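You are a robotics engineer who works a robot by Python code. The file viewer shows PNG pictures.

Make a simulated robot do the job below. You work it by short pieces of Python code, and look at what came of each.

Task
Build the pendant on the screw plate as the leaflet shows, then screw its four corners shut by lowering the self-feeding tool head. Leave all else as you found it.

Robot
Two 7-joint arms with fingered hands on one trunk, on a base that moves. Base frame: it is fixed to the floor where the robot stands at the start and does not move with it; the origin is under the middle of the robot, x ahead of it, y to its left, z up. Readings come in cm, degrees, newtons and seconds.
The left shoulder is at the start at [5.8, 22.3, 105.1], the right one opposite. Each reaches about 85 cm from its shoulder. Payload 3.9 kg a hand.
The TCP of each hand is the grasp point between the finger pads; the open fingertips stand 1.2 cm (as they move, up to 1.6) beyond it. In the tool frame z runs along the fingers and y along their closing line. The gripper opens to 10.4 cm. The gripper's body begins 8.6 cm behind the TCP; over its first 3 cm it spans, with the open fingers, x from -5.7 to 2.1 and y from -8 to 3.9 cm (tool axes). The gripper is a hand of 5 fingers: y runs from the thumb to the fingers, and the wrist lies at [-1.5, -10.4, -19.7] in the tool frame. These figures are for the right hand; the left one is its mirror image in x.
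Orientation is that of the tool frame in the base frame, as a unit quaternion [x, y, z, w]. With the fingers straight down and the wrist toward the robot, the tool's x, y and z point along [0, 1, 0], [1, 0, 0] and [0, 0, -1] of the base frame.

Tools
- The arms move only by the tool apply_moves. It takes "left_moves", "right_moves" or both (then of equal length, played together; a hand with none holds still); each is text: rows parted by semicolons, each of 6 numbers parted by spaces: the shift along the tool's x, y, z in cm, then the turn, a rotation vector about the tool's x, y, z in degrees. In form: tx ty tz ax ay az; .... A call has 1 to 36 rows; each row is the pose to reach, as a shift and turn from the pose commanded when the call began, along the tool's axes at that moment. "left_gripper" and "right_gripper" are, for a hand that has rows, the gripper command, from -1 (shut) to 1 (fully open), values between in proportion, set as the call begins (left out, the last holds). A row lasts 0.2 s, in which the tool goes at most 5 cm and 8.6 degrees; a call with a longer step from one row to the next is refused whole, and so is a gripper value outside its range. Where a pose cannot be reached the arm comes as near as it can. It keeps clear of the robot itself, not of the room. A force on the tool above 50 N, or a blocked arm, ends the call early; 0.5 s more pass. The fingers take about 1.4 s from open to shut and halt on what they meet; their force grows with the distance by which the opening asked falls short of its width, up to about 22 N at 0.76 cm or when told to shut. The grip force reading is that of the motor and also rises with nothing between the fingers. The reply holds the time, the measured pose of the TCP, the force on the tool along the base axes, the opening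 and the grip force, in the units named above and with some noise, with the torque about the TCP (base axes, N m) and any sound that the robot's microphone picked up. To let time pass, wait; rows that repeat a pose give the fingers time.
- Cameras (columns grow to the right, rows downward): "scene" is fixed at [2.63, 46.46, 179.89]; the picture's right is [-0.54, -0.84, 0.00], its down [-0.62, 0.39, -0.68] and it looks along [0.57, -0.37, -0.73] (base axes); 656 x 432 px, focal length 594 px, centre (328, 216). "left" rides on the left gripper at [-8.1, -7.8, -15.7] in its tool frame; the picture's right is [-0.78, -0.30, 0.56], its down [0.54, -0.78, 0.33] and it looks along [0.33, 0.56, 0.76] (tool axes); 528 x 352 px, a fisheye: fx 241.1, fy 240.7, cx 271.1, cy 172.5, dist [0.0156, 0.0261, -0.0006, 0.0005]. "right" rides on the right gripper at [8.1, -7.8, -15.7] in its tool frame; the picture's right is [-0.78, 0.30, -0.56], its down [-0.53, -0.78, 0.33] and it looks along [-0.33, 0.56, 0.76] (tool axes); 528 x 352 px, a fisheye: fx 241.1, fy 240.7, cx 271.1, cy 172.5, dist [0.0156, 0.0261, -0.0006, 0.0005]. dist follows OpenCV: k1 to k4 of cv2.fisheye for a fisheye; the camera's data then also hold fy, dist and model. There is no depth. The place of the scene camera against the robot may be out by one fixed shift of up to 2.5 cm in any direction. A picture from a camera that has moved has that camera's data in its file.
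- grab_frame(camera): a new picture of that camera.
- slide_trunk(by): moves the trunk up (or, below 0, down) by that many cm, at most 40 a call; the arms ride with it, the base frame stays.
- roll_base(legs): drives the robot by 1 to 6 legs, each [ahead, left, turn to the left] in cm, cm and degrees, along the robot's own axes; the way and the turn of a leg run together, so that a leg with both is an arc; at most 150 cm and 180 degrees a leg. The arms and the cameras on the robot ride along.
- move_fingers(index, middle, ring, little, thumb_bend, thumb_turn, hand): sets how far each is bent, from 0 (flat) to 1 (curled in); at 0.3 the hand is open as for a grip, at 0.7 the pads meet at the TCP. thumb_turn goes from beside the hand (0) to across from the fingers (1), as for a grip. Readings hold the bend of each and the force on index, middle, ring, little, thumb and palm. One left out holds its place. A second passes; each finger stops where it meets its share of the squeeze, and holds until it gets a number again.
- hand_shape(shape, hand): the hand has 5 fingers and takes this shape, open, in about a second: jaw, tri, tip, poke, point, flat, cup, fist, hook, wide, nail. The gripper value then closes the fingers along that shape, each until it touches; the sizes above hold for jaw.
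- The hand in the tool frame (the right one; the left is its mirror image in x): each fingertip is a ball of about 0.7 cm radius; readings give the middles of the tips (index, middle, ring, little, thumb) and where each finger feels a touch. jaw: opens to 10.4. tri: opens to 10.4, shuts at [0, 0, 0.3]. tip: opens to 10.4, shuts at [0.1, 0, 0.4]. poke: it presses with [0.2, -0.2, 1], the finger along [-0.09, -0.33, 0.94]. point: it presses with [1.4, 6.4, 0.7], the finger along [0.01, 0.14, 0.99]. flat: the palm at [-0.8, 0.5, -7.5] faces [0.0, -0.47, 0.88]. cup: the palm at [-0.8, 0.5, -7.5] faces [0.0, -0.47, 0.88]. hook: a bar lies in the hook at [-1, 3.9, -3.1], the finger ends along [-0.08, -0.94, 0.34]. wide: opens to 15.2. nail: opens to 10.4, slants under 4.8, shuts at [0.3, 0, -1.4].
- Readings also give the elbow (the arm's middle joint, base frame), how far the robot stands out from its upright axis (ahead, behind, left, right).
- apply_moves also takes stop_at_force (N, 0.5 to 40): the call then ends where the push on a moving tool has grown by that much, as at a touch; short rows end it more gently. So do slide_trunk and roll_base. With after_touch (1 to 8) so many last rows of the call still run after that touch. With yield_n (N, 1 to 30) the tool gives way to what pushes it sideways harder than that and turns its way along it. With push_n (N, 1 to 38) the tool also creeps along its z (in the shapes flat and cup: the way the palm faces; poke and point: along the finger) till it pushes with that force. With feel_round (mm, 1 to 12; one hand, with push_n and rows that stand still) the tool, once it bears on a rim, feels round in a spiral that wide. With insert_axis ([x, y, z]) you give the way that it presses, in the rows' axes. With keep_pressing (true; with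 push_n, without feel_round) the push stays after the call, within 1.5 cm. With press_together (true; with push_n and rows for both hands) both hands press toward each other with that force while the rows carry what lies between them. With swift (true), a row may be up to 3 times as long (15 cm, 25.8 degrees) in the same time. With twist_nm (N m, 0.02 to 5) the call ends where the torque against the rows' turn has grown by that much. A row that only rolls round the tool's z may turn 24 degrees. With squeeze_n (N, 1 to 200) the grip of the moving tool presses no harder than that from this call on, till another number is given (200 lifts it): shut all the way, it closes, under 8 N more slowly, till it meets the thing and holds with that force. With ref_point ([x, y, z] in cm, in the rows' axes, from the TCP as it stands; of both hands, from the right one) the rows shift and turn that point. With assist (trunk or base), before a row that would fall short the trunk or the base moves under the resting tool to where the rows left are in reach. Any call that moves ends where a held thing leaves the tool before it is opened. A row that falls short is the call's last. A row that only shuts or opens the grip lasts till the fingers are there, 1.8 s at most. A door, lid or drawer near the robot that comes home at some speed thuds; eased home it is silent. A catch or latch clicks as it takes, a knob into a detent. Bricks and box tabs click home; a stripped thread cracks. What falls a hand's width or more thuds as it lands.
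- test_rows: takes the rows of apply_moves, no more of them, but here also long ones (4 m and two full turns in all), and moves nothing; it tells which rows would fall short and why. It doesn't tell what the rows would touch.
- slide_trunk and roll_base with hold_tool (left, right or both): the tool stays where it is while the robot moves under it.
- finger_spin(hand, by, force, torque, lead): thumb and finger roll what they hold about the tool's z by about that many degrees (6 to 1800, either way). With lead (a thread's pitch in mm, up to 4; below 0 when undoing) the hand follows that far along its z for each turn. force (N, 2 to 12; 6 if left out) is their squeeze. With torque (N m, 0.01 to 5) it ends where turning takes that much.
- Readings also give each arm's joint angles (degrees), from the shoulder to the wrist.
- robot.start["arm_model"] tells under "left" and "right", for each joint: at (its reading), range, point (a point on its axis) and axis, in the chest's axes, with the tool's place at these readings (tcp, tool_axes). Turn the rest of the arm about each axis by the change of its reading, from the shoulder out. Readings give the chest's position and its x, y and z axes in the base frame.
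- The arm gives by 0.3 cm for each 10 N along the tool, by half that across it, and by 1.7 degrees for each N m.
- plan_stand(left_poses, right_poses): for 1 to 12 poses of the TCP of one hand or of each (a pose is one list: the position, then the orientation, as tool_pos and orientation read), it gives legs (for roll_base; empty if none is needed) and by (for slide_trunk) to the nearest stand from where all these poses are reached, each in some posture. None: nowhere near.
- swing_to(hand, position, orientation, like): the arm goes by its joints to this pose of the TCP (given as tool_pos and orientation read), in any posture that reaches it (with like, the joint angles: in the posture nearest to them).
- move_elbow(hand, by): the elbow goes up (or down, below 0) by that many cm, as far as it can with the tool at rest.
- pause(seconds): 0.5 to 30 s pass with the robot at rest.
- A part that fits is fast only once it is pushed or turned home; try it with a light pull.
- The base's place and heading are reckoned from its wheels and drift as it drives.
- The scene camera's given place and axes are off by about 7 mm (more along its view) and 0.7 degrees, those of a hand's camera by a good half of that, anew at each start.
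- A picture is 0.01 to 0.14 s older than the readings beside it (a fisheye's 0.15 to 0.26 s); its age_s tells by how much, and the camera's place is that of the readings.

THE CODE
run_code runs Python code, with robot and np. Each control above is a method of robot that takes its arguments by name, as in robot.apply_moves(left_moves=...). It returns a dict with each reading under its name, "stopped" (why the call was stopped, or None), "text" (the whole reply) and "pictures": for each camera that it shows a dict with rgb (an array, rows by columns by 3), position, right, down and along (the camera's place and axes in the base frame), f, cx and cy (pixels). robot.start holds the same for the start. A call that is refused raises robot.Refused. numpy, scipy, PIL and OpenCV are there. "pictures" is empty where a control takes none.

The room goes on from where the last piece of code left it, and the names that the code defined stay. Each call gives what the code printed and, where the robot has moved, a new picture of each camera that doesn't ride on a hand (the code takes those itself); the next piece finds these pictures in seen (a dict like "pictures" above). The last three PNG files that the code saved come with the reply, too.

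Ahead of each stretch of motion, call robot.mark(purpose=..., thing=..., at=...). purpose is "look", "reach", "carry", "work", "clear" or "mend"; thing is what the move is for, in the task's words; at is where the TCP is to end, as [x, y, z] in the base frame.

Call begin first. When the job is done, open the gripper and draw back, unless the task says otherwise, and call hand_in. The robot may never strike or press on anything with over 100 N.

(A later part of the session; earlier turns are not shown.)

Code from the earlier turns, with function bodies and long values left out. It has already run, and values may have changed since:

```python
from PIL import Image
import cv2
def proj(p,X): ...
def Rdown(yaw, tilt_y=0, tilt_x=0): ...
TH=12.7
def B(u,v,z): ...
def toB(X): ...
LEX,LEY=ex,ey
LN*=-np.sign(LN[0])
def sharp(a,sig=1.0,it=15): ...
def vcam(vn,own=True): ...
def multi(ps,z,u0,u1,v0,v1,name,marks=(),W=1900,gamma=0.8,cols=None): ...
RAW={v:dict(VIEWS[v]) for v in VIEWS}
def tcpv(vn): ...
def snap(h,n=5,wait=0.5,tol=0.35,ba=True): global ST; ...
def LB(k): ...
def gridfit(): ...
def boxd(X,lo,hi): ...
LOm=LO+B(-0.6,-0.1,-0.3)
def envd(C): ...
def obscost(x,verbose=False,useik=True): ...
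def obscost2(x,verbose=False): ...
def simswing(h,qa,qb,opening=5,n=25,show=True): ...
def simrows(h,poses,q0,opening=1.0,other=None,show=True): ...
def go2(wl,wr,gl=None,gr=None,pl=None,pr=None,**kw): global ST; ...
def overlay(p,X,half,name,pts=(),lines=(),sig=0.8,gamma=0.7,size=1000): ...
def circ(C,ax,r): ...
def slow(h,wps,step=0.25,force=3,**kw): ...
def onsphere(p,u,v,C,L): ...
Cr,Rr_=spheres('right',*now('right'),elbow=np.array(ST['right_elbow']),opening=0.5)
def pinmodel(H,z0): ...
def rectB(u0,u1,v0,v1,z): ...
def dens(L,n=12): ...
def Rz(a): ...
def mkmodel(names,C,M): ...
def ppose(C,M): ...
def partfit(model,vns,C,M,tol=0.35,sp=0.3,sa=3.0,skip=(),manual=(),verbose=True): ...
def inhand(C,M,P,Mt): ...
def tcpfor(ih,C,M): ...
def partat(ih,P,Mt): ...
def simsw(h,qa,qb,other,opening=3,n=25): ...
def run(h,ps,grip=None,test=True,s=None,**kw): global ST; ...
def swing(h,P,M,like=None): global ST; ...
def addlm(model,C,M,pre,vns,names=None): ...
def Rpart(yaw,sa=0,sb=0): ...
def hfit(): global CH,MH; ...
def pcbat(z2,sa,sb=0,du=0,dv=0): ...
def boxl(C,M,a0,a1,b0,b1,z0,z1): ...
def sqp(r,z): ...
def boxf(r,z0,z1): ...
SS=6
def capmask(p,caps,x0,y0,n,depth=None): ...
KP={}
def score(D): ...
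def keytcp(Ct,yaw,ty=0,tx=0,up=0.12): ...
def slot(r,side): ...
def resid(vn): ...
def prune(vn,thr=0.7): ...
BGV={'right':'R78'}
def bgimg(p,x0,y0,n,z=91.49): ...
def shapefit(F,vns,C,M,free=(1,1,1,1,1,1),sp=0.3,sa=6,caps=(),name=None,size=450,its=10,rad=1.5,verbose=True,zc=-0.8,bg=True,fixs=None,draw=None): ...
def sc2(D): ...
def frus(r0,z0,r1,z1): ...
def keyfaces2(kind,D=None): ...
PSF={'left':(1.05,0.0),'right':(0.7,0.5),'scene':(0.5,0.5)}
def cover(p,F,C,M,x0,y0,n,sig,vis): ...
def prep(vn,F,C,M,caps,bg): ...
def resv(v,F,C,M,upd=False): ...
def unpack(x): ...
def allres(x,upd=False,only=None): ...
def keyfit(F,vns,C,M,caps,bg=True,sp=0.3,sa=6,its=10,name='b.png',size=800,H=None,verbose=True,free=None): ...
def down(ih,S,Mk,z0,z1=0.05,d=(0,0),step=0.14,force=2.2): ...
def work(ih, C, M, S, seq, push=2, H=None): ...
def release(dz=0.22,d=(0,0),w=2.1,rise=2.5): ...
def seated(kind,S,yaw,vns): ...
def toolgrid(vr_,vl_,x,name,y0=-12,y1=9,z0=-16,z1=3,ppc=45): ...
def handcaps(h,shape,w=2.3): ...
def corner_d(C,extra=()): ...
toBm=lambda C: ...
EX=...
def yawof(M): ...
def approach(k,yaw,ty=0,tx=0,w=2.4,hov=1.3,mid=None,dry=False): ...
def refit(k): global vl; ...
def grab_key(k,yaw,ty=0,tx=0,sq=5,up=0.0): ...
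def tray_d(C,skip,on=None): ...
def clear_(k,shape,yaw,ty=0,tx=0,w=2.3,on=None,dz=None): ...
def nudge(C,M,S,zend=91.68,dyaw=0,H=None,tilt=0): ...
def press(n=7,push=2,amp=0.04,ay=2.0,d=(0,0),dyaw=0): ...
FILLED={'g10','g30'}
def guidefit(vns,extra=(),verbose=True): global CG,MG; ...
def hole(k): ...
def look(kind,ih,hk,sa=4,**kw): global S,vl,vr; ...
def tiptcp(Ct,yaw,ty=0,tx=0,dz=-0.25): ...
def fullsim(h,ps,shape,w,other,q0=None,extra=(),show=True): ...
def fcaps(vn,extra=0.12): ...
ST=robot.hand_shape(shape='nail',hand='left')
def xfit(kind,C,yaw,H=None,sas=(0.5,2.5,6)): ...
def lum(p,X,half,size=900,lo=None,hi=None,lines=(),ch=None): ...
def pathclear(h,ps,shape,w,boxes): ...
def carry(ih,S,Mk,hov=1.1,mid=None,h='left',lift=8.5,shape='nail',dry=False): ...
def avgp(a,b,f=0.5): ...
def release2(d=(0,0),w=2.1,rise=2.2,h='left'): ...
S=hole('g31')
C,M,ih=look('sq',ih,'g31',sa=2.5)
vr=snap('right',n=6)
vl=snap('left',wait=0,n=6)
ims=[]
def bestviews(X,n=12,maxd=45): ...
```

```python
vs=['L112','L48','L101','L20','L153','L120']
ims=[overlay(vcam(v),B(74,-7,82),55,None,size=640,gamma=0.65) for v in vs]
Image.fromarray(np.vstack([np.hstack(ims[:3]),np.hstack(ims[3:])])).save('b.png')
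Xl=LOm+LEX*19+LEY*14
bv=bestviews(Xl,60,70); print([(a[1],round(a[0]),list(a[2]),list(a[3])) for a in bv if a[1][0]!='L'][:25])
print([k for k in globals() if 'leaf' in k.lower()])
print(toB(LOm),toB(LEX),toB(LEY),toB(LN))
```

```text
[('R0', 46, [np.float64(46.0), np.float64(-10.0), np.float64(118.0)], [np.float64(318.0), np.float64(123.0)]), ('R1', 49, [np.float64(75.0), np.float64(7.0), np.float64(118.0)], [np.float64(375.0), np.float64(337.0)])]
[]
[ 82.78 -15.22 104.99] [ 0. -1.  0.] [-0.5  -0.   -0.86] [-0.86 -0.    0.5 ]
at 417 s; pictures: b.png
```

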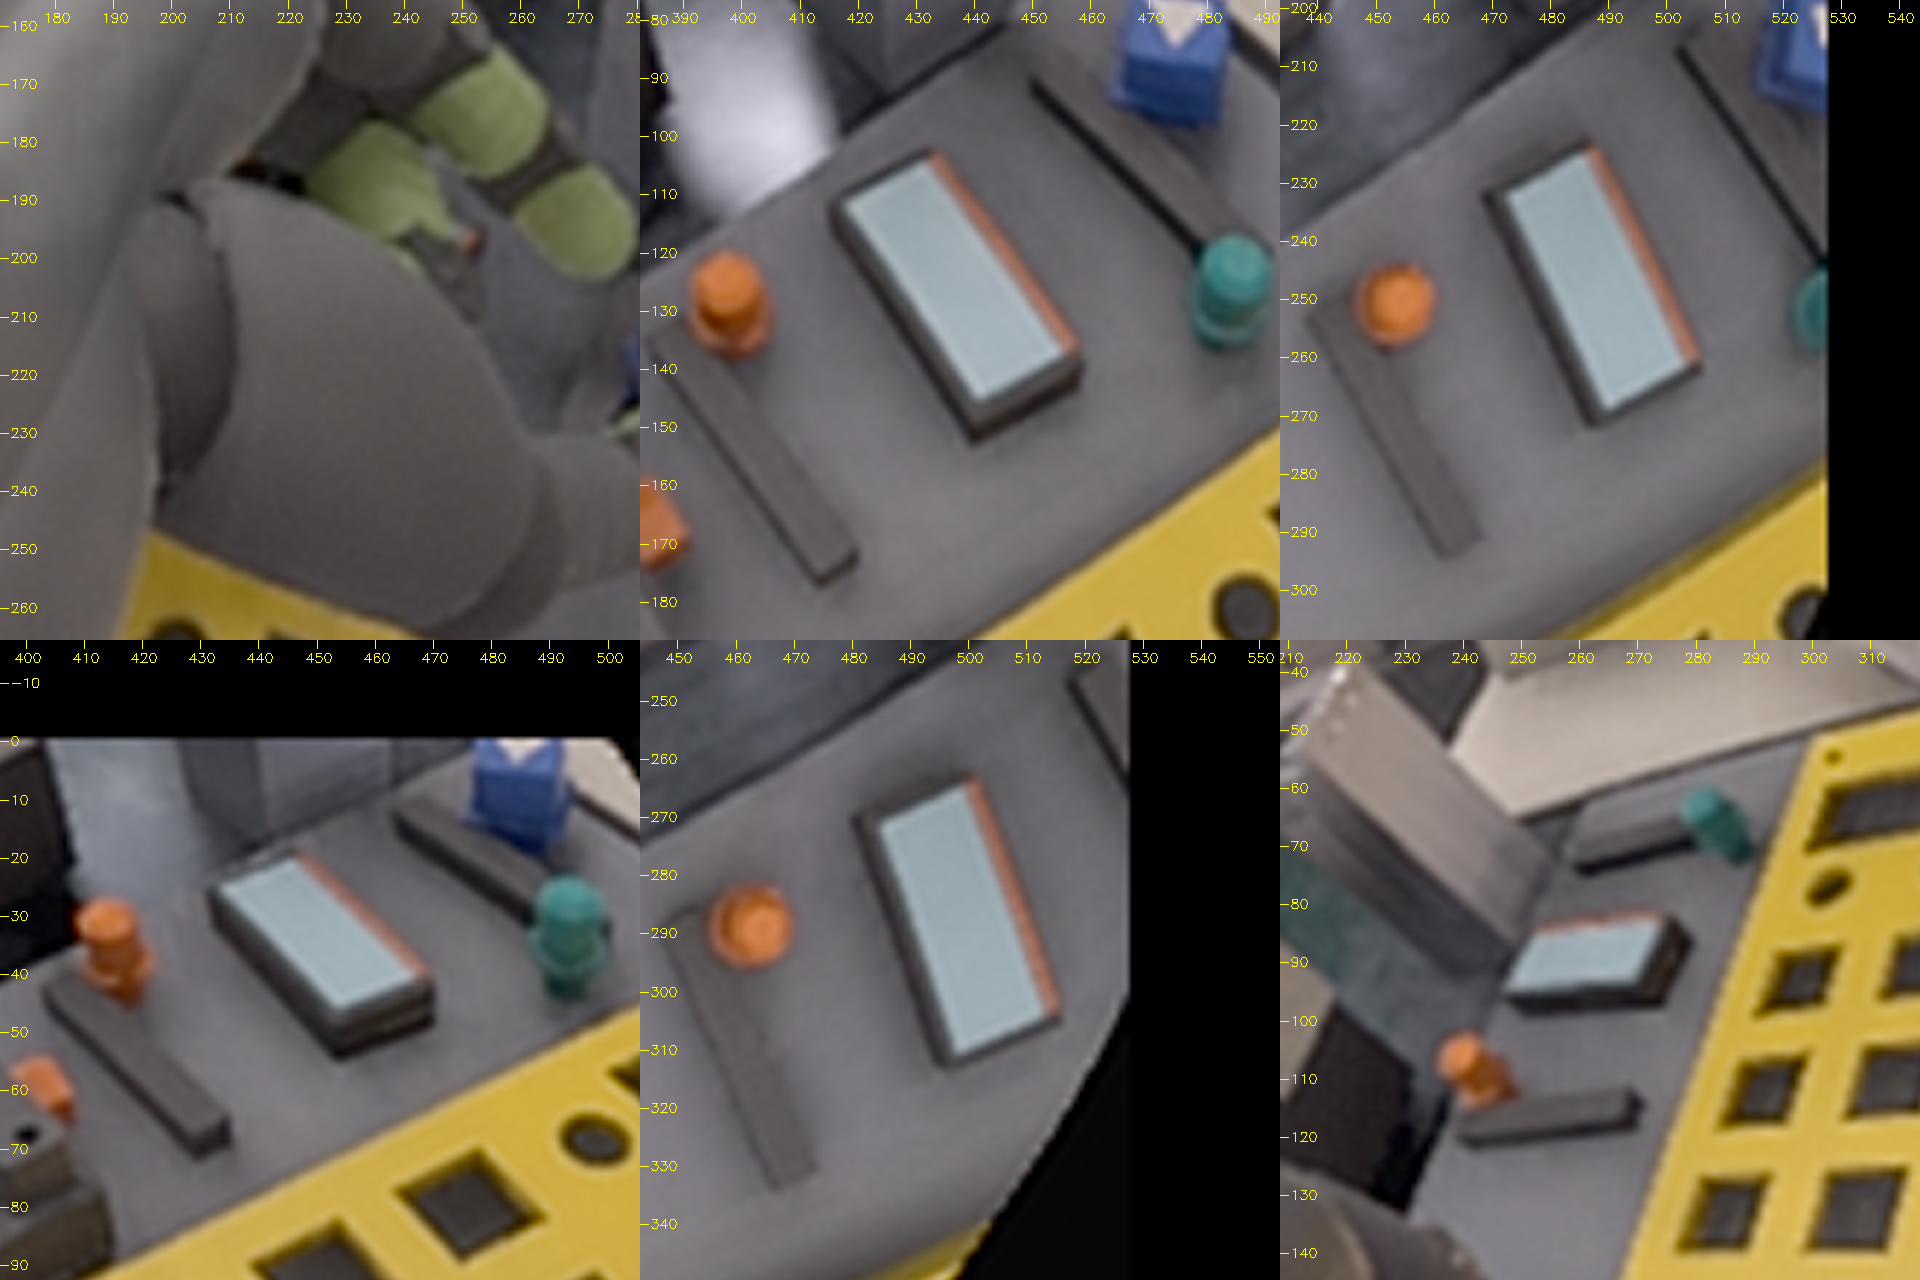

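```python
NW=48
def prep(vn,F,C,M,caps,bg):
    p=vcam(vn); c=C+M@[0,0,-0.8]; uv=proj(p,c); n=NW; H,W=p['rgbf'].shape[:2]
    x0,y0=int(np.clip(uv[0]-n/2,0,W-n)),int(np.clip(uv[1]-n/2,0,H-n))
    vis=[i for i,(pg,nn) in enumerate(F) if (M@nn)@(p['position']-C-M@pg.mean(0))>0.5]
    A=cover(p,F,C,M,x0,y0,n,0,vis); m=cv2.dilate((A[...,0]<0.5).astype(np.uint8),np.ones((7,7),np.uint8))>0
    if caps: m&=~capmask(p,caps,x0,y0,n)
    gy,gx=np.nonzero(m); X_,Y_=gx/n-.5,gy/n-.5
    return dict(p=p,x0=x0,y0=y0,n=n,vis=vis,m=m,PL=np.c_[X_*0+1,X_,Y_,X_*Y_,X_*X_,Y_*Y_],bg=(bgimg(p,x0,y0,n) if bg else np.ones((n,n,3)))[m],y=p['rgbf'][y0:y0+n,x0:x0+n][m].T,w=np.ones(m.sum()))
def cylf(r0,z0,r1,z1,n=8,top=True,sub=3):
    F=[]
    for i in range(n):
        t=2*np.pi*(i+np.linspace(0,1,sub+1))/n; c=np.c_[np.cos(t),np.sin(t)]; tm=t.mean()
        nn=np.array([np.cos(tm)*(z1-z0),np.sin(tm)*(z1-z0),r0-r1]); nn/=np.linalg.norm(nn)
        F.append((np.vstack([np.c_[c*r0,np.full(sub+1,z0)],np.c_[c[::-1]*r1,np.full(sub+1,z1)]]),nn))
    t=np.linspace(0,2*np.pi,n*sub,endpoint=False)
    if top: F.append((np.c_[r1*np.cos(t),r1*np.sin(t),np.full(len(t),z1)],np.array([0,0,1.])))
    return F
CD=dict(r=0.5,h=1.05,fl=0.63,ft=0.15,st=0.34,H=1.9)
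def capfaces(D=None):
    D=D or CD; return cylf(D['st'],-D['H'],D['st'],-D['h']-D['ft'],top=False)+cylf(D['fl'],-D['h']-D['ft'],D['fl'],-D['h'])+cylf(D['r'],-D['h'],D['r'],0)
def shapefit(mk,D,keys,items,z0=81.1,its=8,Hk='H',yaw=False,name='b.png',half=20,size=380):
    # items: list of [u,v,yaw,views]; the part stands on z0
    D=dict(D); x=np.r_[[D[k] for k in keys],np.concatenate([it[:3] for it in items])].astype(float); x0=x.copy(); nk=len(keys)
    def unpack(x):
        Dd=dict(D); Dd.update({k:float(x[i]) for i,k in enumerate(keys)})
        return Dd,[(B(x[nk+3*i],x[nk+3*i+1],z0+Dd[Hk]),Rz(TH+np.degrees(x[nk+3*i+2]))) for i in range(len(items))]
    pr=np.r_[[0.15]*nk,[0.3,0.3,0.2 if yaw else 0.001]*len(items)]
    for it in range(its):
        if it%3==0:
            Dd,Ps=unpack(x); V=[(i,prep(vn,mk(Dd),*Ps[i],(),False)) for i,I in enumerate(items) for vn in I[3]]
        def f(x,u=False):
            Dd,Ps=unpack(x); F=mk(Dd); return np.r_[np.concatenate([resv(v,F,*Ps[i],u) for i,v in V]),(x-x0)/pr]
        r=f(x,True); J=np.array([(f(x+d)-f(x-d))/0.04 for d in 0.02*np.eye(len(x))]).T
        x+=np.clip(-1.2*np.linalg.solve(J.T@J,J.T@r),-0.08,0.08)
    Dd,Ps=unpack(x); F=mk(Dd); print({k:round(v,3) for k,v in Dd.items()},[ppose(*p) for p in Ps],(r**2).mean())
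    ims=[overlay(v['p'],Ps[i][0]-[0,0,0.8],half,None,lines=[np.vstack([Ps[i][0]+F[j][0]@Ps[i][1].T,Ps[i][0]+Ps[i][1]@F[j][0][0]]) for j in v['vis']],size=size,gamma=0.6) for i,v in V]
    nc=1900//size
    while len(ims)%nc: ims.append(ims[0]*0)
    Image.fromarray(np.vstack([np.hstack(ims[i:i+nc]) for i in range(0,len(ims),nc)])).save(name)
    return Dd,Ps
CD,Ps=shapefit(capfaces,CD,['r','h','fl','st','H'],[[76.15,-4.25,0,['L48','L20','L19','L153','L165']],[71.65,-10.35,0,['L48','L20','L19','L120','L6']]])
KP['orange'],KP['teal']=Ps
```

```text
{'r': 0.47, 'h': 0.937, 'fl': 0.692, 'ft': 0.15, 'st': 0.551, 'H': 1.836} ['[76.3  -4.23 82.94] yaw 0.01, slope along a 0.00, along b 0.00', '[ 71.97 -10.42  82.94] yaw 0.00, slope along a 0.00, along b 0.00'] 0.1622778222273517
at 417 s; pictures: b.png
```

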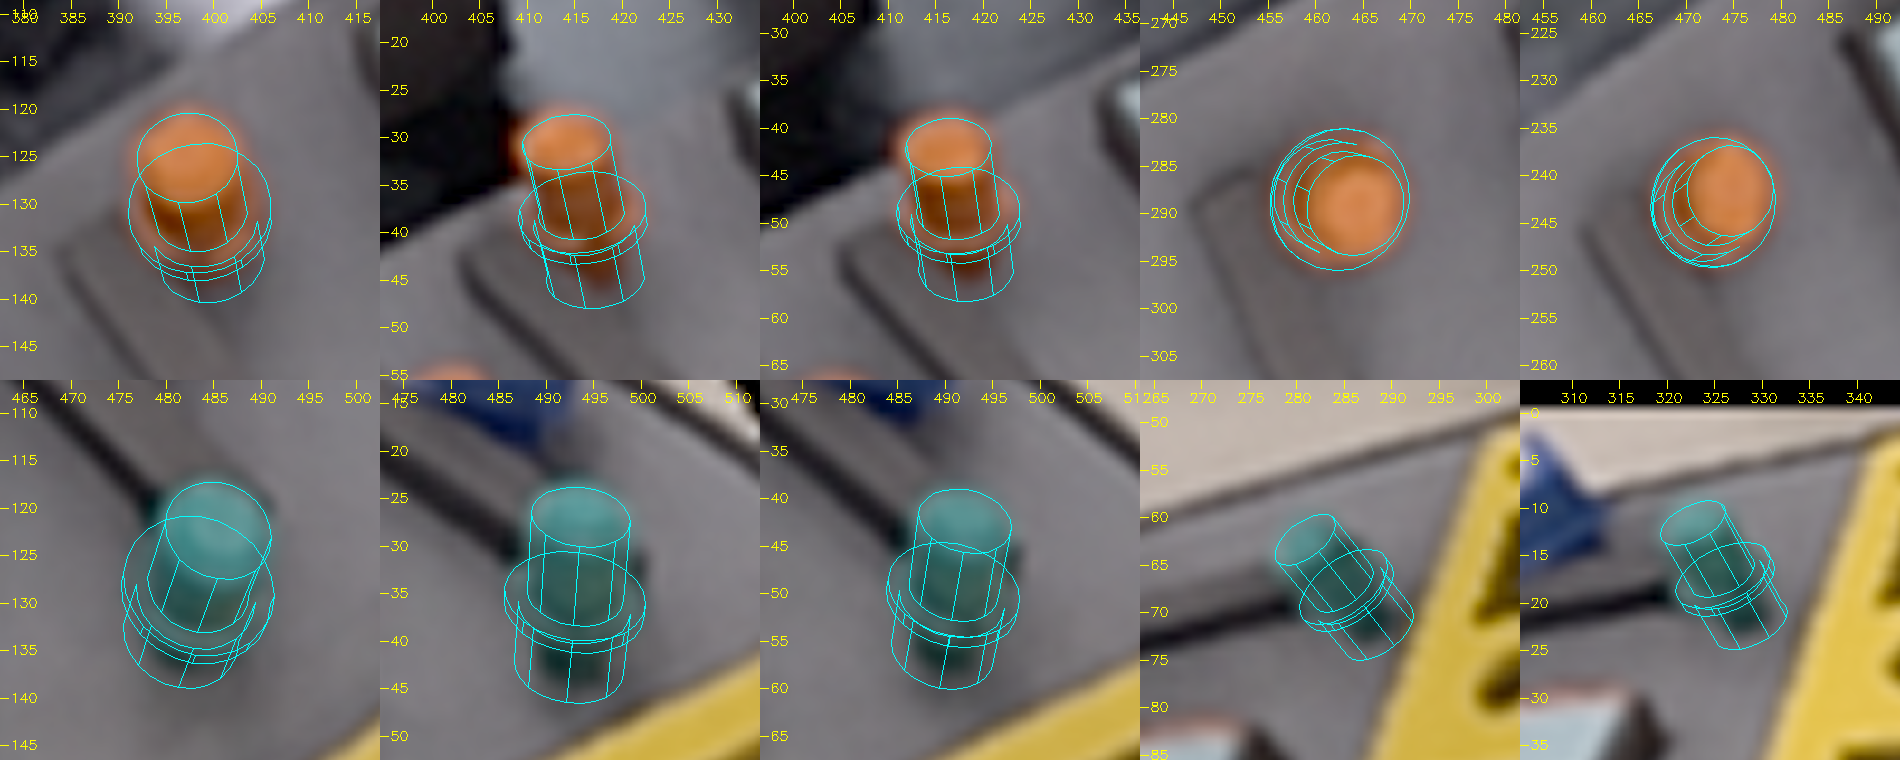

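```python
class FL(list): pass
def cover(p,F,C,M,x0,y0,n,sig,vis):
    idm=np.zeros((n*SS,n*SS),np.uint8); g=getattr(F,'grp',None)
    ids=list(range(len(vis))) if g is None else list(np.unique([g[i] for i in vis],return_inverse=True)[1])
    for j,i in zip(ids,vis):
        uv=(proj(p,C+F[i][0]@M.T)-[x0,y0]+.5)*SS-.5
        cv2.fillPoly(idm,[np.round(uv*16).astype(np.int32)],int(j)+1,cv2.LINE_8,4)
    K=max(ids)+2; idx=(np.arange(n*SS)//SS); flat=((idx[:,None]*n+idx[None])*K+idm).ravel()
    A=(np.bincount(flat,minlength=n*n*K).reshape(n,n,K)/SS**2).astype(np.float32)
    s,k=PSF[p['cam']]; A=cv2.GaussianBlur(A,(0,0),s)
    if k: A=A+k*(A-cv2.GaussianBlur(A,(0,0),1.2))
    return A
def capfaces(D=None):
    D=D or CD; n=12; zf=-D['h']-D['ft']
    F=FL(cylf(D['st'],-D['H'],D['st'],zf,n,False,2)+cylf(D['fl'],zf,D['fl'],-D['h'],n,True,2)+cylf(D['r'],-D['h'],D['r'],-D['bev'],n,False,2)+cylf(D['r'],-D['bev'],D['r']-D['bev'],0,n,True,2))
    F.grp=[0]*n+[1]*n+[2]+[3+i//3 for i in range(n)]+[8]*n+[8]
    return F
CD=dict(r=0.5,h=1.0,fl=0.66,ft=0.15,st=0.33,H=1.85,bev=0.08)
CD,Ps=shapefit(capfaces,CD,['r','h','fl','st','H'],[[76.3,-4.23,0,['L48','L20','L19','L153','L165']],[71.97,-10.42,0,['L48','L20','L19','L120','L6']]])
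KP['orange'],KP['teal']=Ps
def rect4(a,b,z,a0=None,b0=None): 
    a0=-a if a0 is None else a0; b0=-b if b0 is None else b0
    return np.array([[a,b,z],[a0,b,z],[a0,b0,z],[a,b0,z]])
def boxab(a,b,z0,z1):
    A_,B_=rect4(a,b,z0),rect4(a,b,z1); n=[(0,1,0),(-1,0,0),(0,-1,0),(1,0,0)]
    return [(np.array([A_[i],A_[(i+1)%4],B_[(i+1)%4],B_[i]]),np.array(n[i],float)) for i in range(4)]+[(B_,np.array([0,0,1.]))]
DD=dict(a=0.9,b=2.1,H=1.25,t=0.9,sb=1.95,sa=0.75,s0=-0.62,s1=-0.88)
def dispfaces(D=None):
    D=D or DD; up=np.array([0,0,1.])
    return boxab(D['a'],D['b'],-D['t'],0)+[(rect4(D['sa'],D['sb'],0,a0=D['s0']),up),(rect4(D['s0'],D['sb'],0,a0=D['s1']),up)]
NW=84
DD,Ps=shapefit(dispfaces,DD,['a','b','H','t','sb','sa','s0','s1'],[[74.55,-7.35,np.radians(85),['L48','L20','L19','L153','L165','L101','L120','L6']]],yaw=True,name='c.png',half=34,size=470,its=12)
KP['disp']=Ps[0]; NW=48
```

```text
{'r': 0.472, 'h': 0.991, 'fl': 0.663, 'ft': 0.15, 'st': 0.393, 'H': 1.916, 'bev': 0.08} ['[76.3  -4.23 83.02] yaw -0.00, slope along a 0.00, along b 0.00', '[ 71.95 -10.43  83.02] yaw 0.00, slope along a 0.00, along b 0.00'] 0.16926196664787763
{'a': 0.938, 'b': 2.181, 'H': 1.003, 't': 0.951, 'sb': 1.933, 'sa': 0.75, 's0': -0.819, 's1': -1.035} ['[74.69 -7.27 82.1 ] yaw 83.43, slope along a 0.00, along b 0.00'] 0.11911227963510936
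at 417 s; pictures: b.png, c.png
```

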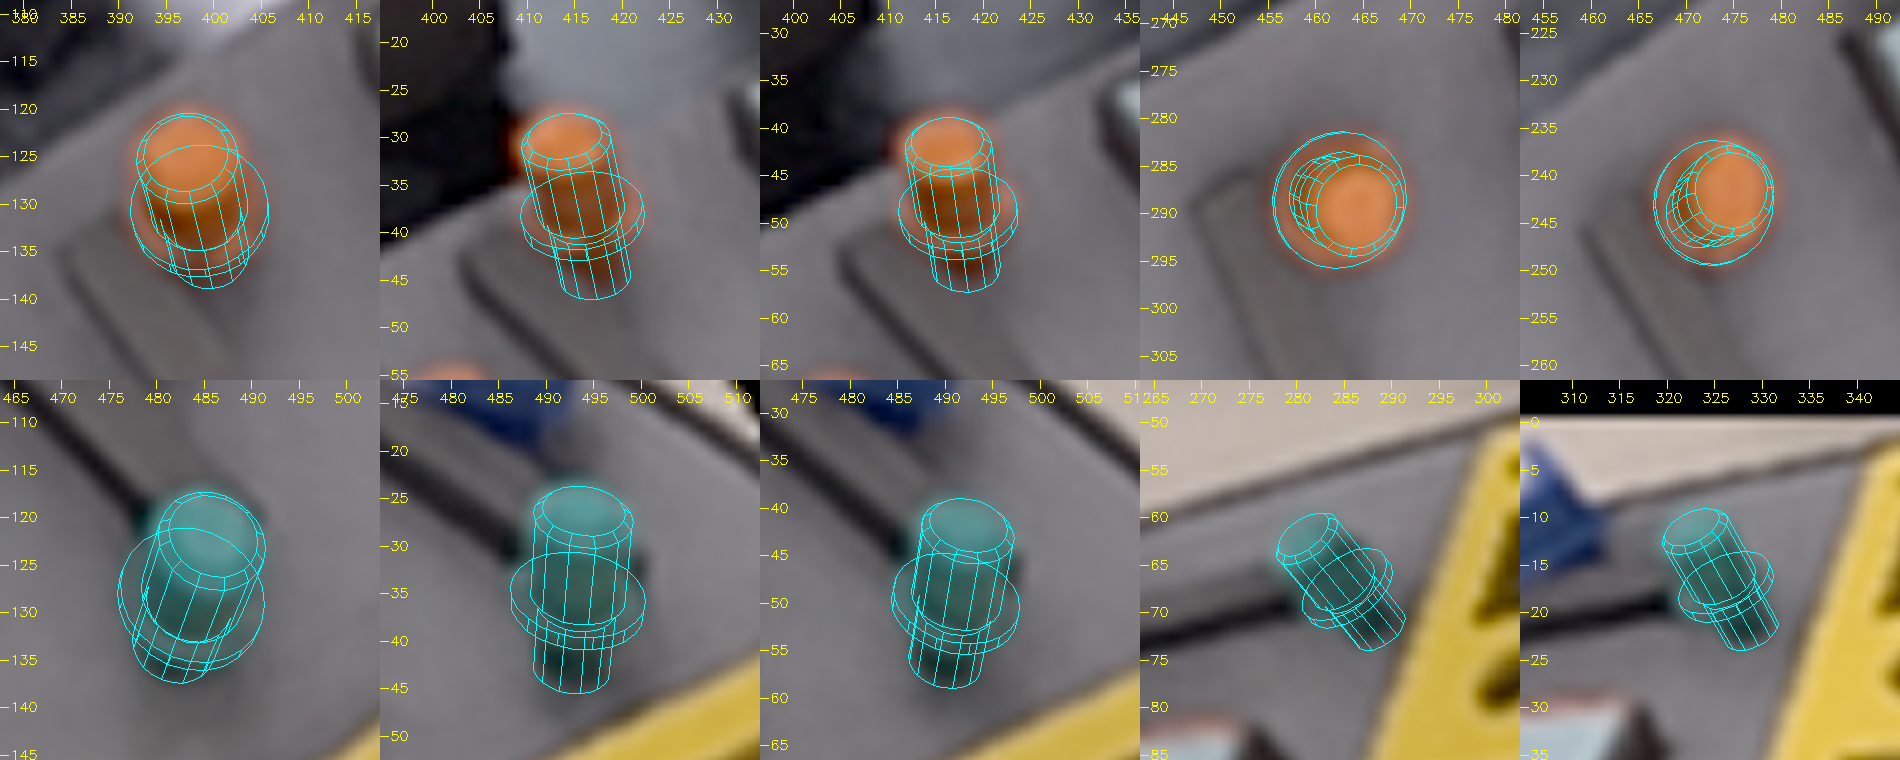

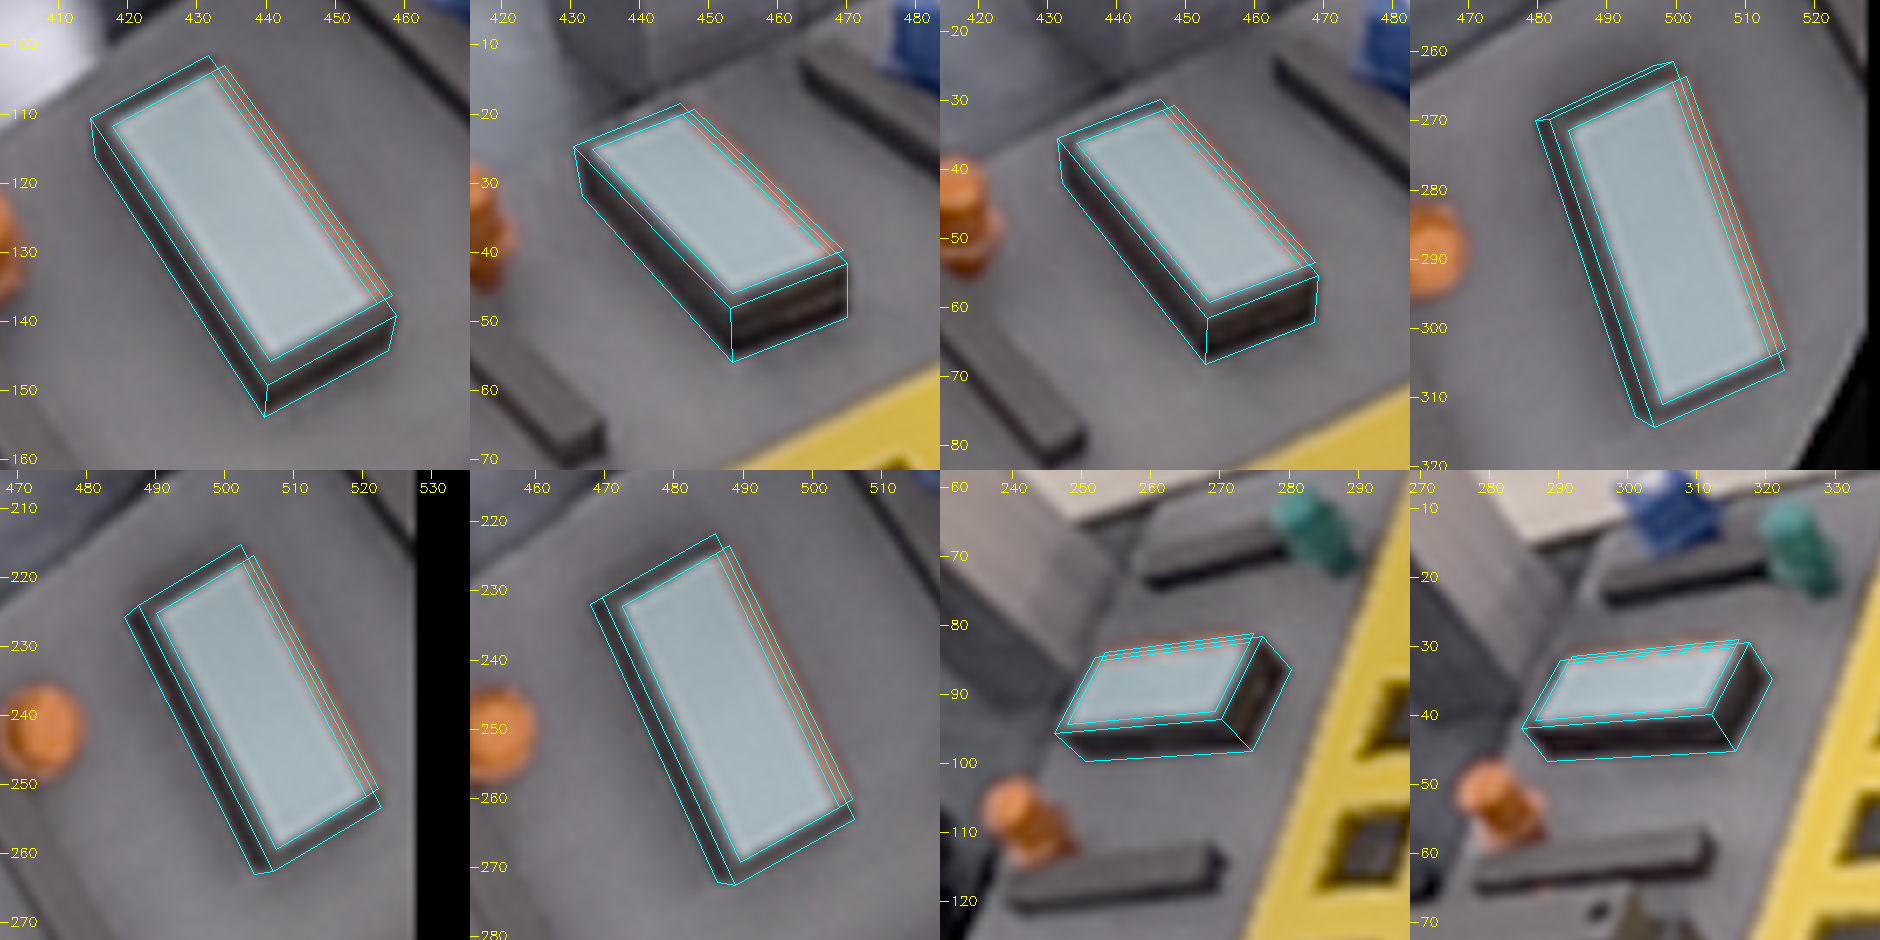

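```python
CD.update(st=0.345,r=0.48)
multi([vcam(v) for v in ('L48','L20','L165')],81.6,69,80,-14,0,'b.png')
OB={'fixt':((80.5,-6.4,0),(101.5,13,89.3)),'postR':((78.6,-12.1,0),(81.6,-8.8,89)),'disp':((72.4,-8.55,0),(77,-6.1,82.1)),'strip1':((72.2,-3.8,0),(77,-2.6,81.7)),'strip2':((72.2,-11.6,0),(77.2,-10.4,81.7)),'cover':((63.8,-12.3,0),(70.1,5.4,82.4)),'tray':((62,-60,0),(79,40,81.1)),'teal':((71.3,-11.1,0),(72.6,-9.8,83.05)),'orange':((75.65,-4.9,0),(76.95,-3.6,83.05))}
def leafd(C):
    Lc=np.stack([(C-LOm)@LEX,(C-LOm)@LEY,(C-LOm)@LN],-1); return boxd(Lc,(-0.2,0,-0.6),(38,28.5,0.1))
def poseclear(h,P,M,shape,w,skip=(),other=None,obs=None,q0=None):
    Ch_,Rh,gp=handcaps(h,shape,w); C=P+Ch_@M.T; Cb=toBm(C)
    d={k:float((boxd(Cb,*b)-Rh).min()) for k,b in (obs or OB).items() if k not in skip}; d['leaf']=float((leafd(C)-Rh).min())
    if other is not None: d['other']=float((np.linalg.norm(C[:,None]-other[0][None],axis=2)-Rh[:,None]-other[1][None]).min())
    return d
for k in ('orange','teal'):
  for shape in ('nail','tip'):
    gp=handcaps('left',shape,2.0)[2]; res=[]
    for yaw in range(-150,46,15):
        for ty in (-30,-20,-10,0,10,20,30):
            M=Rdown(TH+yaw,ty,0); P=KP[k][0]+[0,0,0 if shape=='nail' else -0.25]-M@gp
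            d=poseclear('left',P,M,shape,2.0,skip=(k,),other=(Cr,Rr_)); 
            big=min(d[a] for a in ('fixt','postR','leaf','other')); small=min(v for a,v in d.items() if a not in ('fixt','postR','leaf','other'))
            res.append((yaw,ty,round(big,1),round(small,2)))
    print(k,shape,[r for r in res if r[2]>0.6 and r[3]>0.1 and abs(r[1])<=20])
```

```text
orange nail []
orange tip [(-135, 10, 0.7, 0.23), (-135, 20, 1.4, 0.22), (30, -20, 1.0, 0.42), (45, -20, 1.6, 0.14), (45, -10, 1.2, 0.15)]
teal nail []
teal tip [(-60, 0, 0.7, 0.26)]
at 417 s; pictures: b.png
```

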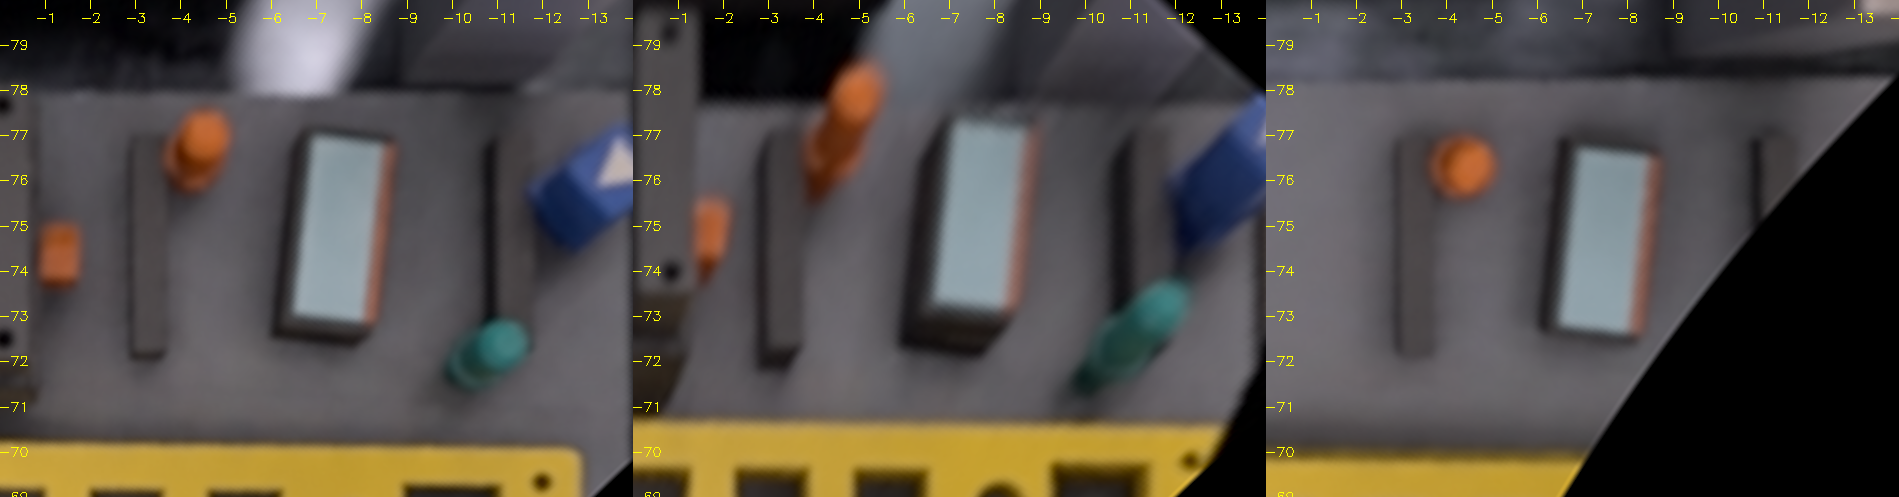

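```python
OB['cover']=((63.8,-12.85,0),(70.1,4.9,82.4)); OB['strip2']=((72.2,-11.7,0),(77.0,-10.9,81.7)); OB['strip1']=((72.2,-3.7,0),(77,-2.9,81.7))
def table(h,k,shape,yaws,tys,w=2.0,dz=None,other=None,tx=0,Ct=None,obs=None):
    gp=handcaps(h,shape,w)[2]; print(h,k,shape,'ty',tys)
    for yaw in yaws:
        row=[]
        for ty in tys:
            M=Rdown(TH+yaw,ty,tx); P=(KP[k][0] if Ct is None else Ct)+[0,0,(0 if shape=='nail' else -0.25) if dz is None else dz]-M@gp
            d=poseclear(h,P,M,shape,w,skip=(k,),other=other,obs=obs); 
            bg=min((d[a],a) for a in d if a in ('fixt','postR','leaf','other')); sm=min((v,a) for a,v in d.items() if a not in ('fixt','postR','leaf','other'))
            row.append('%5.1f %-5s %5.2f %-4s'%(bg[0],bg[1],sm[0],sm[1][:4]))
        print('%5d'%yaw,' | '.join(row))
print(toB(Rdown(TH,20,0)[:,2]))
for k in ('orange','teal'):
    for shape in ('nail','tip'): table('left',k,shape,range(-135,46,15),(-20,0,15,30,40),other=(Cr,Rr_))
```

```text
[-0.    0.34 -0.94]
left orange nail ty (-20, 0, 15, 30, 40)
 -135  -2.6 postR  0.44 disp |  -0.9 fixt   0.44 disp |   0.0 fixt   0.43 disp |   0.7 fixt   0.39 disp |   0.9 fixt   0.34 disp
 -120  -2.3 postR  0.30 disp |  -0.9 postR  0.30 disp |  -0.1 postR  0.30 disp |   1.1 postR  0.30 disp |   1.8 fixt   0.30 disp
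 -105  -2.4 fixt   0.24 disp |  -0.7 fixt   0.24 disp |   0.4 postR  0.24 disp |   0.9 postR  0.24 disp |   1.6 postR  0.24 disp
  -90  -2.4 fixt   0.22 disp |  -1.1 fixt   0.22 disp |  -0.2 fixt   0.22 disp |   1.0 fixt   0.22 disp |   1.5 postR  0.22 disp
  -75  -2.9 fixt   0.24 disp |  -1.8 fixt   0.24 disp |  -0.8 fixt   0.24 disp |   0.5 fixt   0.24 disp |   1.4 fixt   0.24 disp
  -60  -3.4 fixt   0.30 disp |  -2.0 fixt   0.30 disp |  -1.0 fixt   0.30 disp |   0.1 fixt   0.30 disp |   0.7 postR  0.30 disp
  -45  -3.0 fixt   0.48 stri |  -1.8 fixt   0.49 stri |  -0.9 fixt   0.48 stri |  -0.6 postR  0.48 stri |  -0.5 postR  0.47 stri
  -30  -2.6 fixt   0.48 stri |  -1.3 fixt   0.49 stri |  -0.6 fixt   0.48 stri |  -0.4 postR  0.48 stri |  -0.7 postR  0.47 stri
  -15  -1.3 fixt   0.48 stri |  -1.0 fixt   0.49 stri |  -0.8 fixt   0.49 stri |  -0.5 postR  0.48 stri |  -0.8 postR  0.48 stri
    0  -1.3 fixt   0.58 stri |  -1.3 fixt   0.59 stri |  -1.3 fixt   0.59 stri |  -1.3 fixt   0.59 stri |  -1.6 postR  0.59 stri
   15  -1.0 fixt   0.80 stri |  -1.3 fixt   0.81 stri |  -1.4 fixt   0.81 disp |  -1.6 fixt   0.76 disp |  -1.8 postR  0.70 disp
   30  -0.5 fixt   0.50 disp |  -0.9 fixt   0.49 disp |  -1.2 fixt   0.48 disp |  -2.5 leaf   0.44 disp |  -1.9 leaf   0.40 disp
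   45   0.4 fixt   0.26 disp |  -0.6 leaf   0.26 disp |  -2.1 leaf   0.25 disp |  -1.9 leaf   0.24 disp |  -3.5 leaf   0.23 disp
left orange tip ty (-20, 0, 15, 30, 40)
 -135  -1.5 fixt   0.26 disp |  -0.2 postR  0.24 disp |   1.1 fixt   0.23 disp |   2.1 fixt   0.21 disp |   2.1 fixt   0.21 disp
 -120  -1.8 postR  0.07 disp |  -0.7 postR  0.05 disp |   0.5 postR  0.04 disp |   2.2 postR  0.03 disp |   2.5 fixt   0.02 disp
 -105  -1.7 fixt  -0.02 disp |  -0.5 fixt  -0.04 disp |   0.6 postR -0.05 disp |   1.8 postR -0.06 disp |   2.8 postR -0.06 disp
  -90  -2.3 fixt  -0.05 disp |  -0.9 fixt  -0.07 disp |   0.4 fixt  -0.08 disp |   1.6 postR -0.08 disp |   2.3 postR -0.08 disp
  -75  -2.8 fixt  -0.03 disp |  -1.6 fixt  -0.05 disp |  -0.2 fixt  -0.06 disp |   1.5 fixt  -0.06 disp |   2.0 postR -0.06 disp
  -60  -3.3 fixt   0.04 disp |  -1.8 fixt   0.03 disp |  -0.4 fixt   0.02 disp |   1.1 fixt   0.03 disp |   1.9 postR  0.03 disp
  -45  -2.8 fixt   0.22 stri |  -1.5 fixt   0.24 stri |  -0.5 fixt   0.25 stri |   0.8 fixt   0.25 stri |   1.2 postR  0.26 stri
  -30  -2.1 fixt   0.22 stri |  -1.1 fixt   0.24 stri |  -0.2 fixt   0.25 stri |   0.2 postR  0.25 stri |   0.2 postR  0.26 stri
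  -15  -1.2 fixt   0.22 stri |  -0.3 fixt   0.24 stri |   0.2 fixt   0.25 stri |  -0.5 postR  0.26 stri |  -0.6 postR  0.26 stri
    0   0.2 fixt   0.31 stri |   0.2 fixt   0.33 stri |   0.2 fixt   0.35 stri |  -0.8 postR  0.36 stri |  -1.6 postR  0.37 stri
   15   0.5 fixt   0.53 stri |   0.1 fixt   0.56 stri |  -0.3 fixt   0.58 stri |  -0.5 fixt   0.59 stri |  -1.5 leaf   0.60 stri
   30   1.0 fixt   0.42 disp |   0.3 fixt   0.42 disp |  -0.6 fixt   0.42 disp |  -2.6 leaf   0.41 disp |  -2.1 leaf   0.40 disp
   45   1.6 fixt   0.14 disp |   0.1 leaf   0.15 disp |  -2.4 leaf   0.15 disp |  -1.9 leaf   0.15 disp |  -3.8 leaf   0.14 disp
left teal nail ty (-20, 0, 15, 30, 40)
 -135  -1.8 leaf   0.18 cove |  -1.3 leaf   0.15 cove |  -0.5 leaf   0.11 cove |   0.7 leaf   0.05 cove |   1.7 leaf   0.01 cove
 -120  -1.2 postR  0.14 disp |  -1.2 leaf   0.14 disp |  -0.2 leaf   0.13 disp |   0.5 leaf   0.13 disp |   1.2 leaf   0.06 cove
 -105  -1.7 postR  0.09 disp |  -0.2 leaf   0.10 disp |   0.3 leaf   0.09 disp |   0.4 leaf   0.09 disp |   0.5 leaf   0.08 disp
  -90  -1.7 postR  0.18 disp |  -0.9 leaf   0.19 disp |  -0.6 leaf   0.19 disp |  -0.4 leaf   0.20 disp |  -0.4 leaf   0.19 disp
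  -75  -1.9 postR  0.45 disp |  -0.6 leaf   0.46 disp |  -0.9 leaf   0.47 disp |  -1.1 leaf   0.47 disp |  -1.2 leaf   0.43 cove
  -60  -1.8 postR  0.29 cove |   0.1 leaf   0.27 cove |  -0.6 leaf   0.22 cove |  -1.0 leaf   0.16 cove |  -1.1 leaf   0.12 cove
  -45  -0.2 postR  0.01 cove |   0.5 postR -0.00 cove |  -0.2 leaf  -0.01 cove |  -1.0 leaf  -0.02 cove |  -1.0 leaf  -0.02 cove
  -30   1.1 postR -0.15 cove |   1.3 postR -0.15 cove |   0.2 leaf  -0.16 cove |  -0.9 leaf  -0.17 cove |  -1.1 leaf  -0.17 cove
  -15   1.2 postR -0.21 cove |   1.4 postR -0.20 cove |   0.4 leaf  -0.21 cove |  -1.2 leaf  -0.21 cove |  -1.6 leaf  -0.22 cove
    0   1.2 postR -0.22 cove |   1.2 postR -0.21 cove |   0.8 leaf  -0.21 cove |  -1.0 leaf  -0.22 cove |  -2.1 leaf  -0.22 cove
   15   1.4 postR -0.21 cove |   1.2 postR -0.20 cove |   1.0 postR -0.21 cove |  -1.0 leaf  -0.21 cove |  -2.1 leaf  -0.22 cove
   30   2.2 postR -0.16 cove |   1.6 postR -0.15 cove |   1.1 leaf  -0.15 cove |  -1.0 leaf  -0.16 cove |  -2.0 leaf  -0.16 cove
   45   1.6 leaf  -0.01 cove |   1.2 leaf  -0.00 cove |  -0.4 leaf   0.00 cove |  -2.4 leaf   0.01 cove |  -2.1 leaf   0.01 cove
left teal tip ty (-20, 0, 15, 30, 40)
 -135  -1.6 leaf  -0.00 cove |  -1.1 leaf  -0.00 cove |   0.3 leaf   0.00 cove |   2.1 leaf   0.01 cove |   2.7 leaf   0.02 cove
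 -120  -1.4 leaf  -0.03 disp |  -0.9 leaf  -0.02 disp |   0.1 leaf  -0.02 disp |   1.6 leaf  -0.01 disp |   2.2 leaf  -0.02 disp
 -105  -0.6 postR -0.12 disp |  -0.3 leaf  -0.10 disp |   0.6 leaf  -0.10 disp |   1.3 leaf  -0.09 disp |   1.7 leaf  -0.09 disp
  -90  -1.0 postR -0.05 disp |   0.6 leaf  -0.03 disp |   1.0 leaf  -0.01 disp |   1.1 leaf   0.00 disp |   1.1 leaf   0.01 disp
  -75  -1.4 postR  0.23 disp |   0.5 leaf   0.25 disp |   0.3 leaf   0.27 disp |   0.4 leaf   0.29 disp |   0.4 leaf   0.30 disp
  -60  -1.3 postR  0.27 cove |   0.7 postR  0.26 cove |   0.1 leaf   0.26 cove |  -0.2 leaf   0.24 cove |  -0.4 leaf   0.20 cove
  -45   0.1 postR -0.05 cove |   0.8 postR -0.05 cove |  -0.0 leaf  -0.06 cove |  -0.6 leaf  -0.06 cove |  -0.9 leaf  -0.07 cove
  -30   1.3 postR -0.28 cove |   1.4 leaf  -0.27 cove |  -0.1 leaf  -0.27 cove |  -0.9 leaf  -0.27 cove |  -1.2 leaf  -0.27 cove
  -15   2.4 postR -0.40 cove |   2.0 leaf  -0.39 cove |  -0.0 leaf  -0.38 cove |  -1.1 leaf  -0.37 cove |  -1.2 leaf  -0.37 cove
    0   2.6 postR -0.44 cove |   2.5 leaf  -0.42 cove |   0.2 leaf  -0.41 cove |  -1.8 leaf  -0.40 cove |  -2.1 leaf  -0.40 cove
   15   2.9 postR -0.42 cove |   2.6 postR -0.40 cove |   0.7 leaf  -0.39 cove |  -1.7 leaf  -0.38 cove |  -1.9 leaf  -0.38 cove
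   30   2.9 leaf  -0.33 cove |   2.6 leaf  -0.31 cove |   0.4 other -0.29 cove |  -1.6 leaf  -0.28 cove |  -2.1 leaf  -0.28 cove
   45   2.5 leaf  -0.13 cove |   1.9 leaf  -0.11 cove |  -0.9 other -0.10 cove |  -2.3 leaf  -0.08 cove |  -2.1 leaf  -0.08 cove
at 417 s; pictures: none, as the robot has not moved
```

```python
for vn in RAW:
    st=RAW[vn].get('st')
    if vn[0]=='L' and st and int(vn[1:])<50 or vn in('L112','L114','L116','L118'):
        if not st: continue
        t=st['left_fingertips']
        print(vn,round(st['time']),st.get('left_shape'),'w',st['left_grip_width'],'gf',st['left_grip_force'],st['left_finger forces'],np.round(toB(tcpv(vn)[0]),1),t[0],t[1],t[4],[x for x in st.get('left_touch',[]) if x])
```

```text
Traceback (most recent call last):
  File "code201", line 6, in <module>
    print(vn,round(st['time']),st.get('left_shape'),'w',st['left_grip_width'],'gf',st['left_grip_force'],st['left_finger forces'],np.round(toB(tcpv(vn)[0]),1),t[0],t[1],t[4],[x for x in st.get('left_touch',[]) if x])
                                                                                   ~~^^^^^^^^^^^^^^^^^^^
KeyError: 'left_grip_force'
at 417 s; pictures: none, as the robot has not moved
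```

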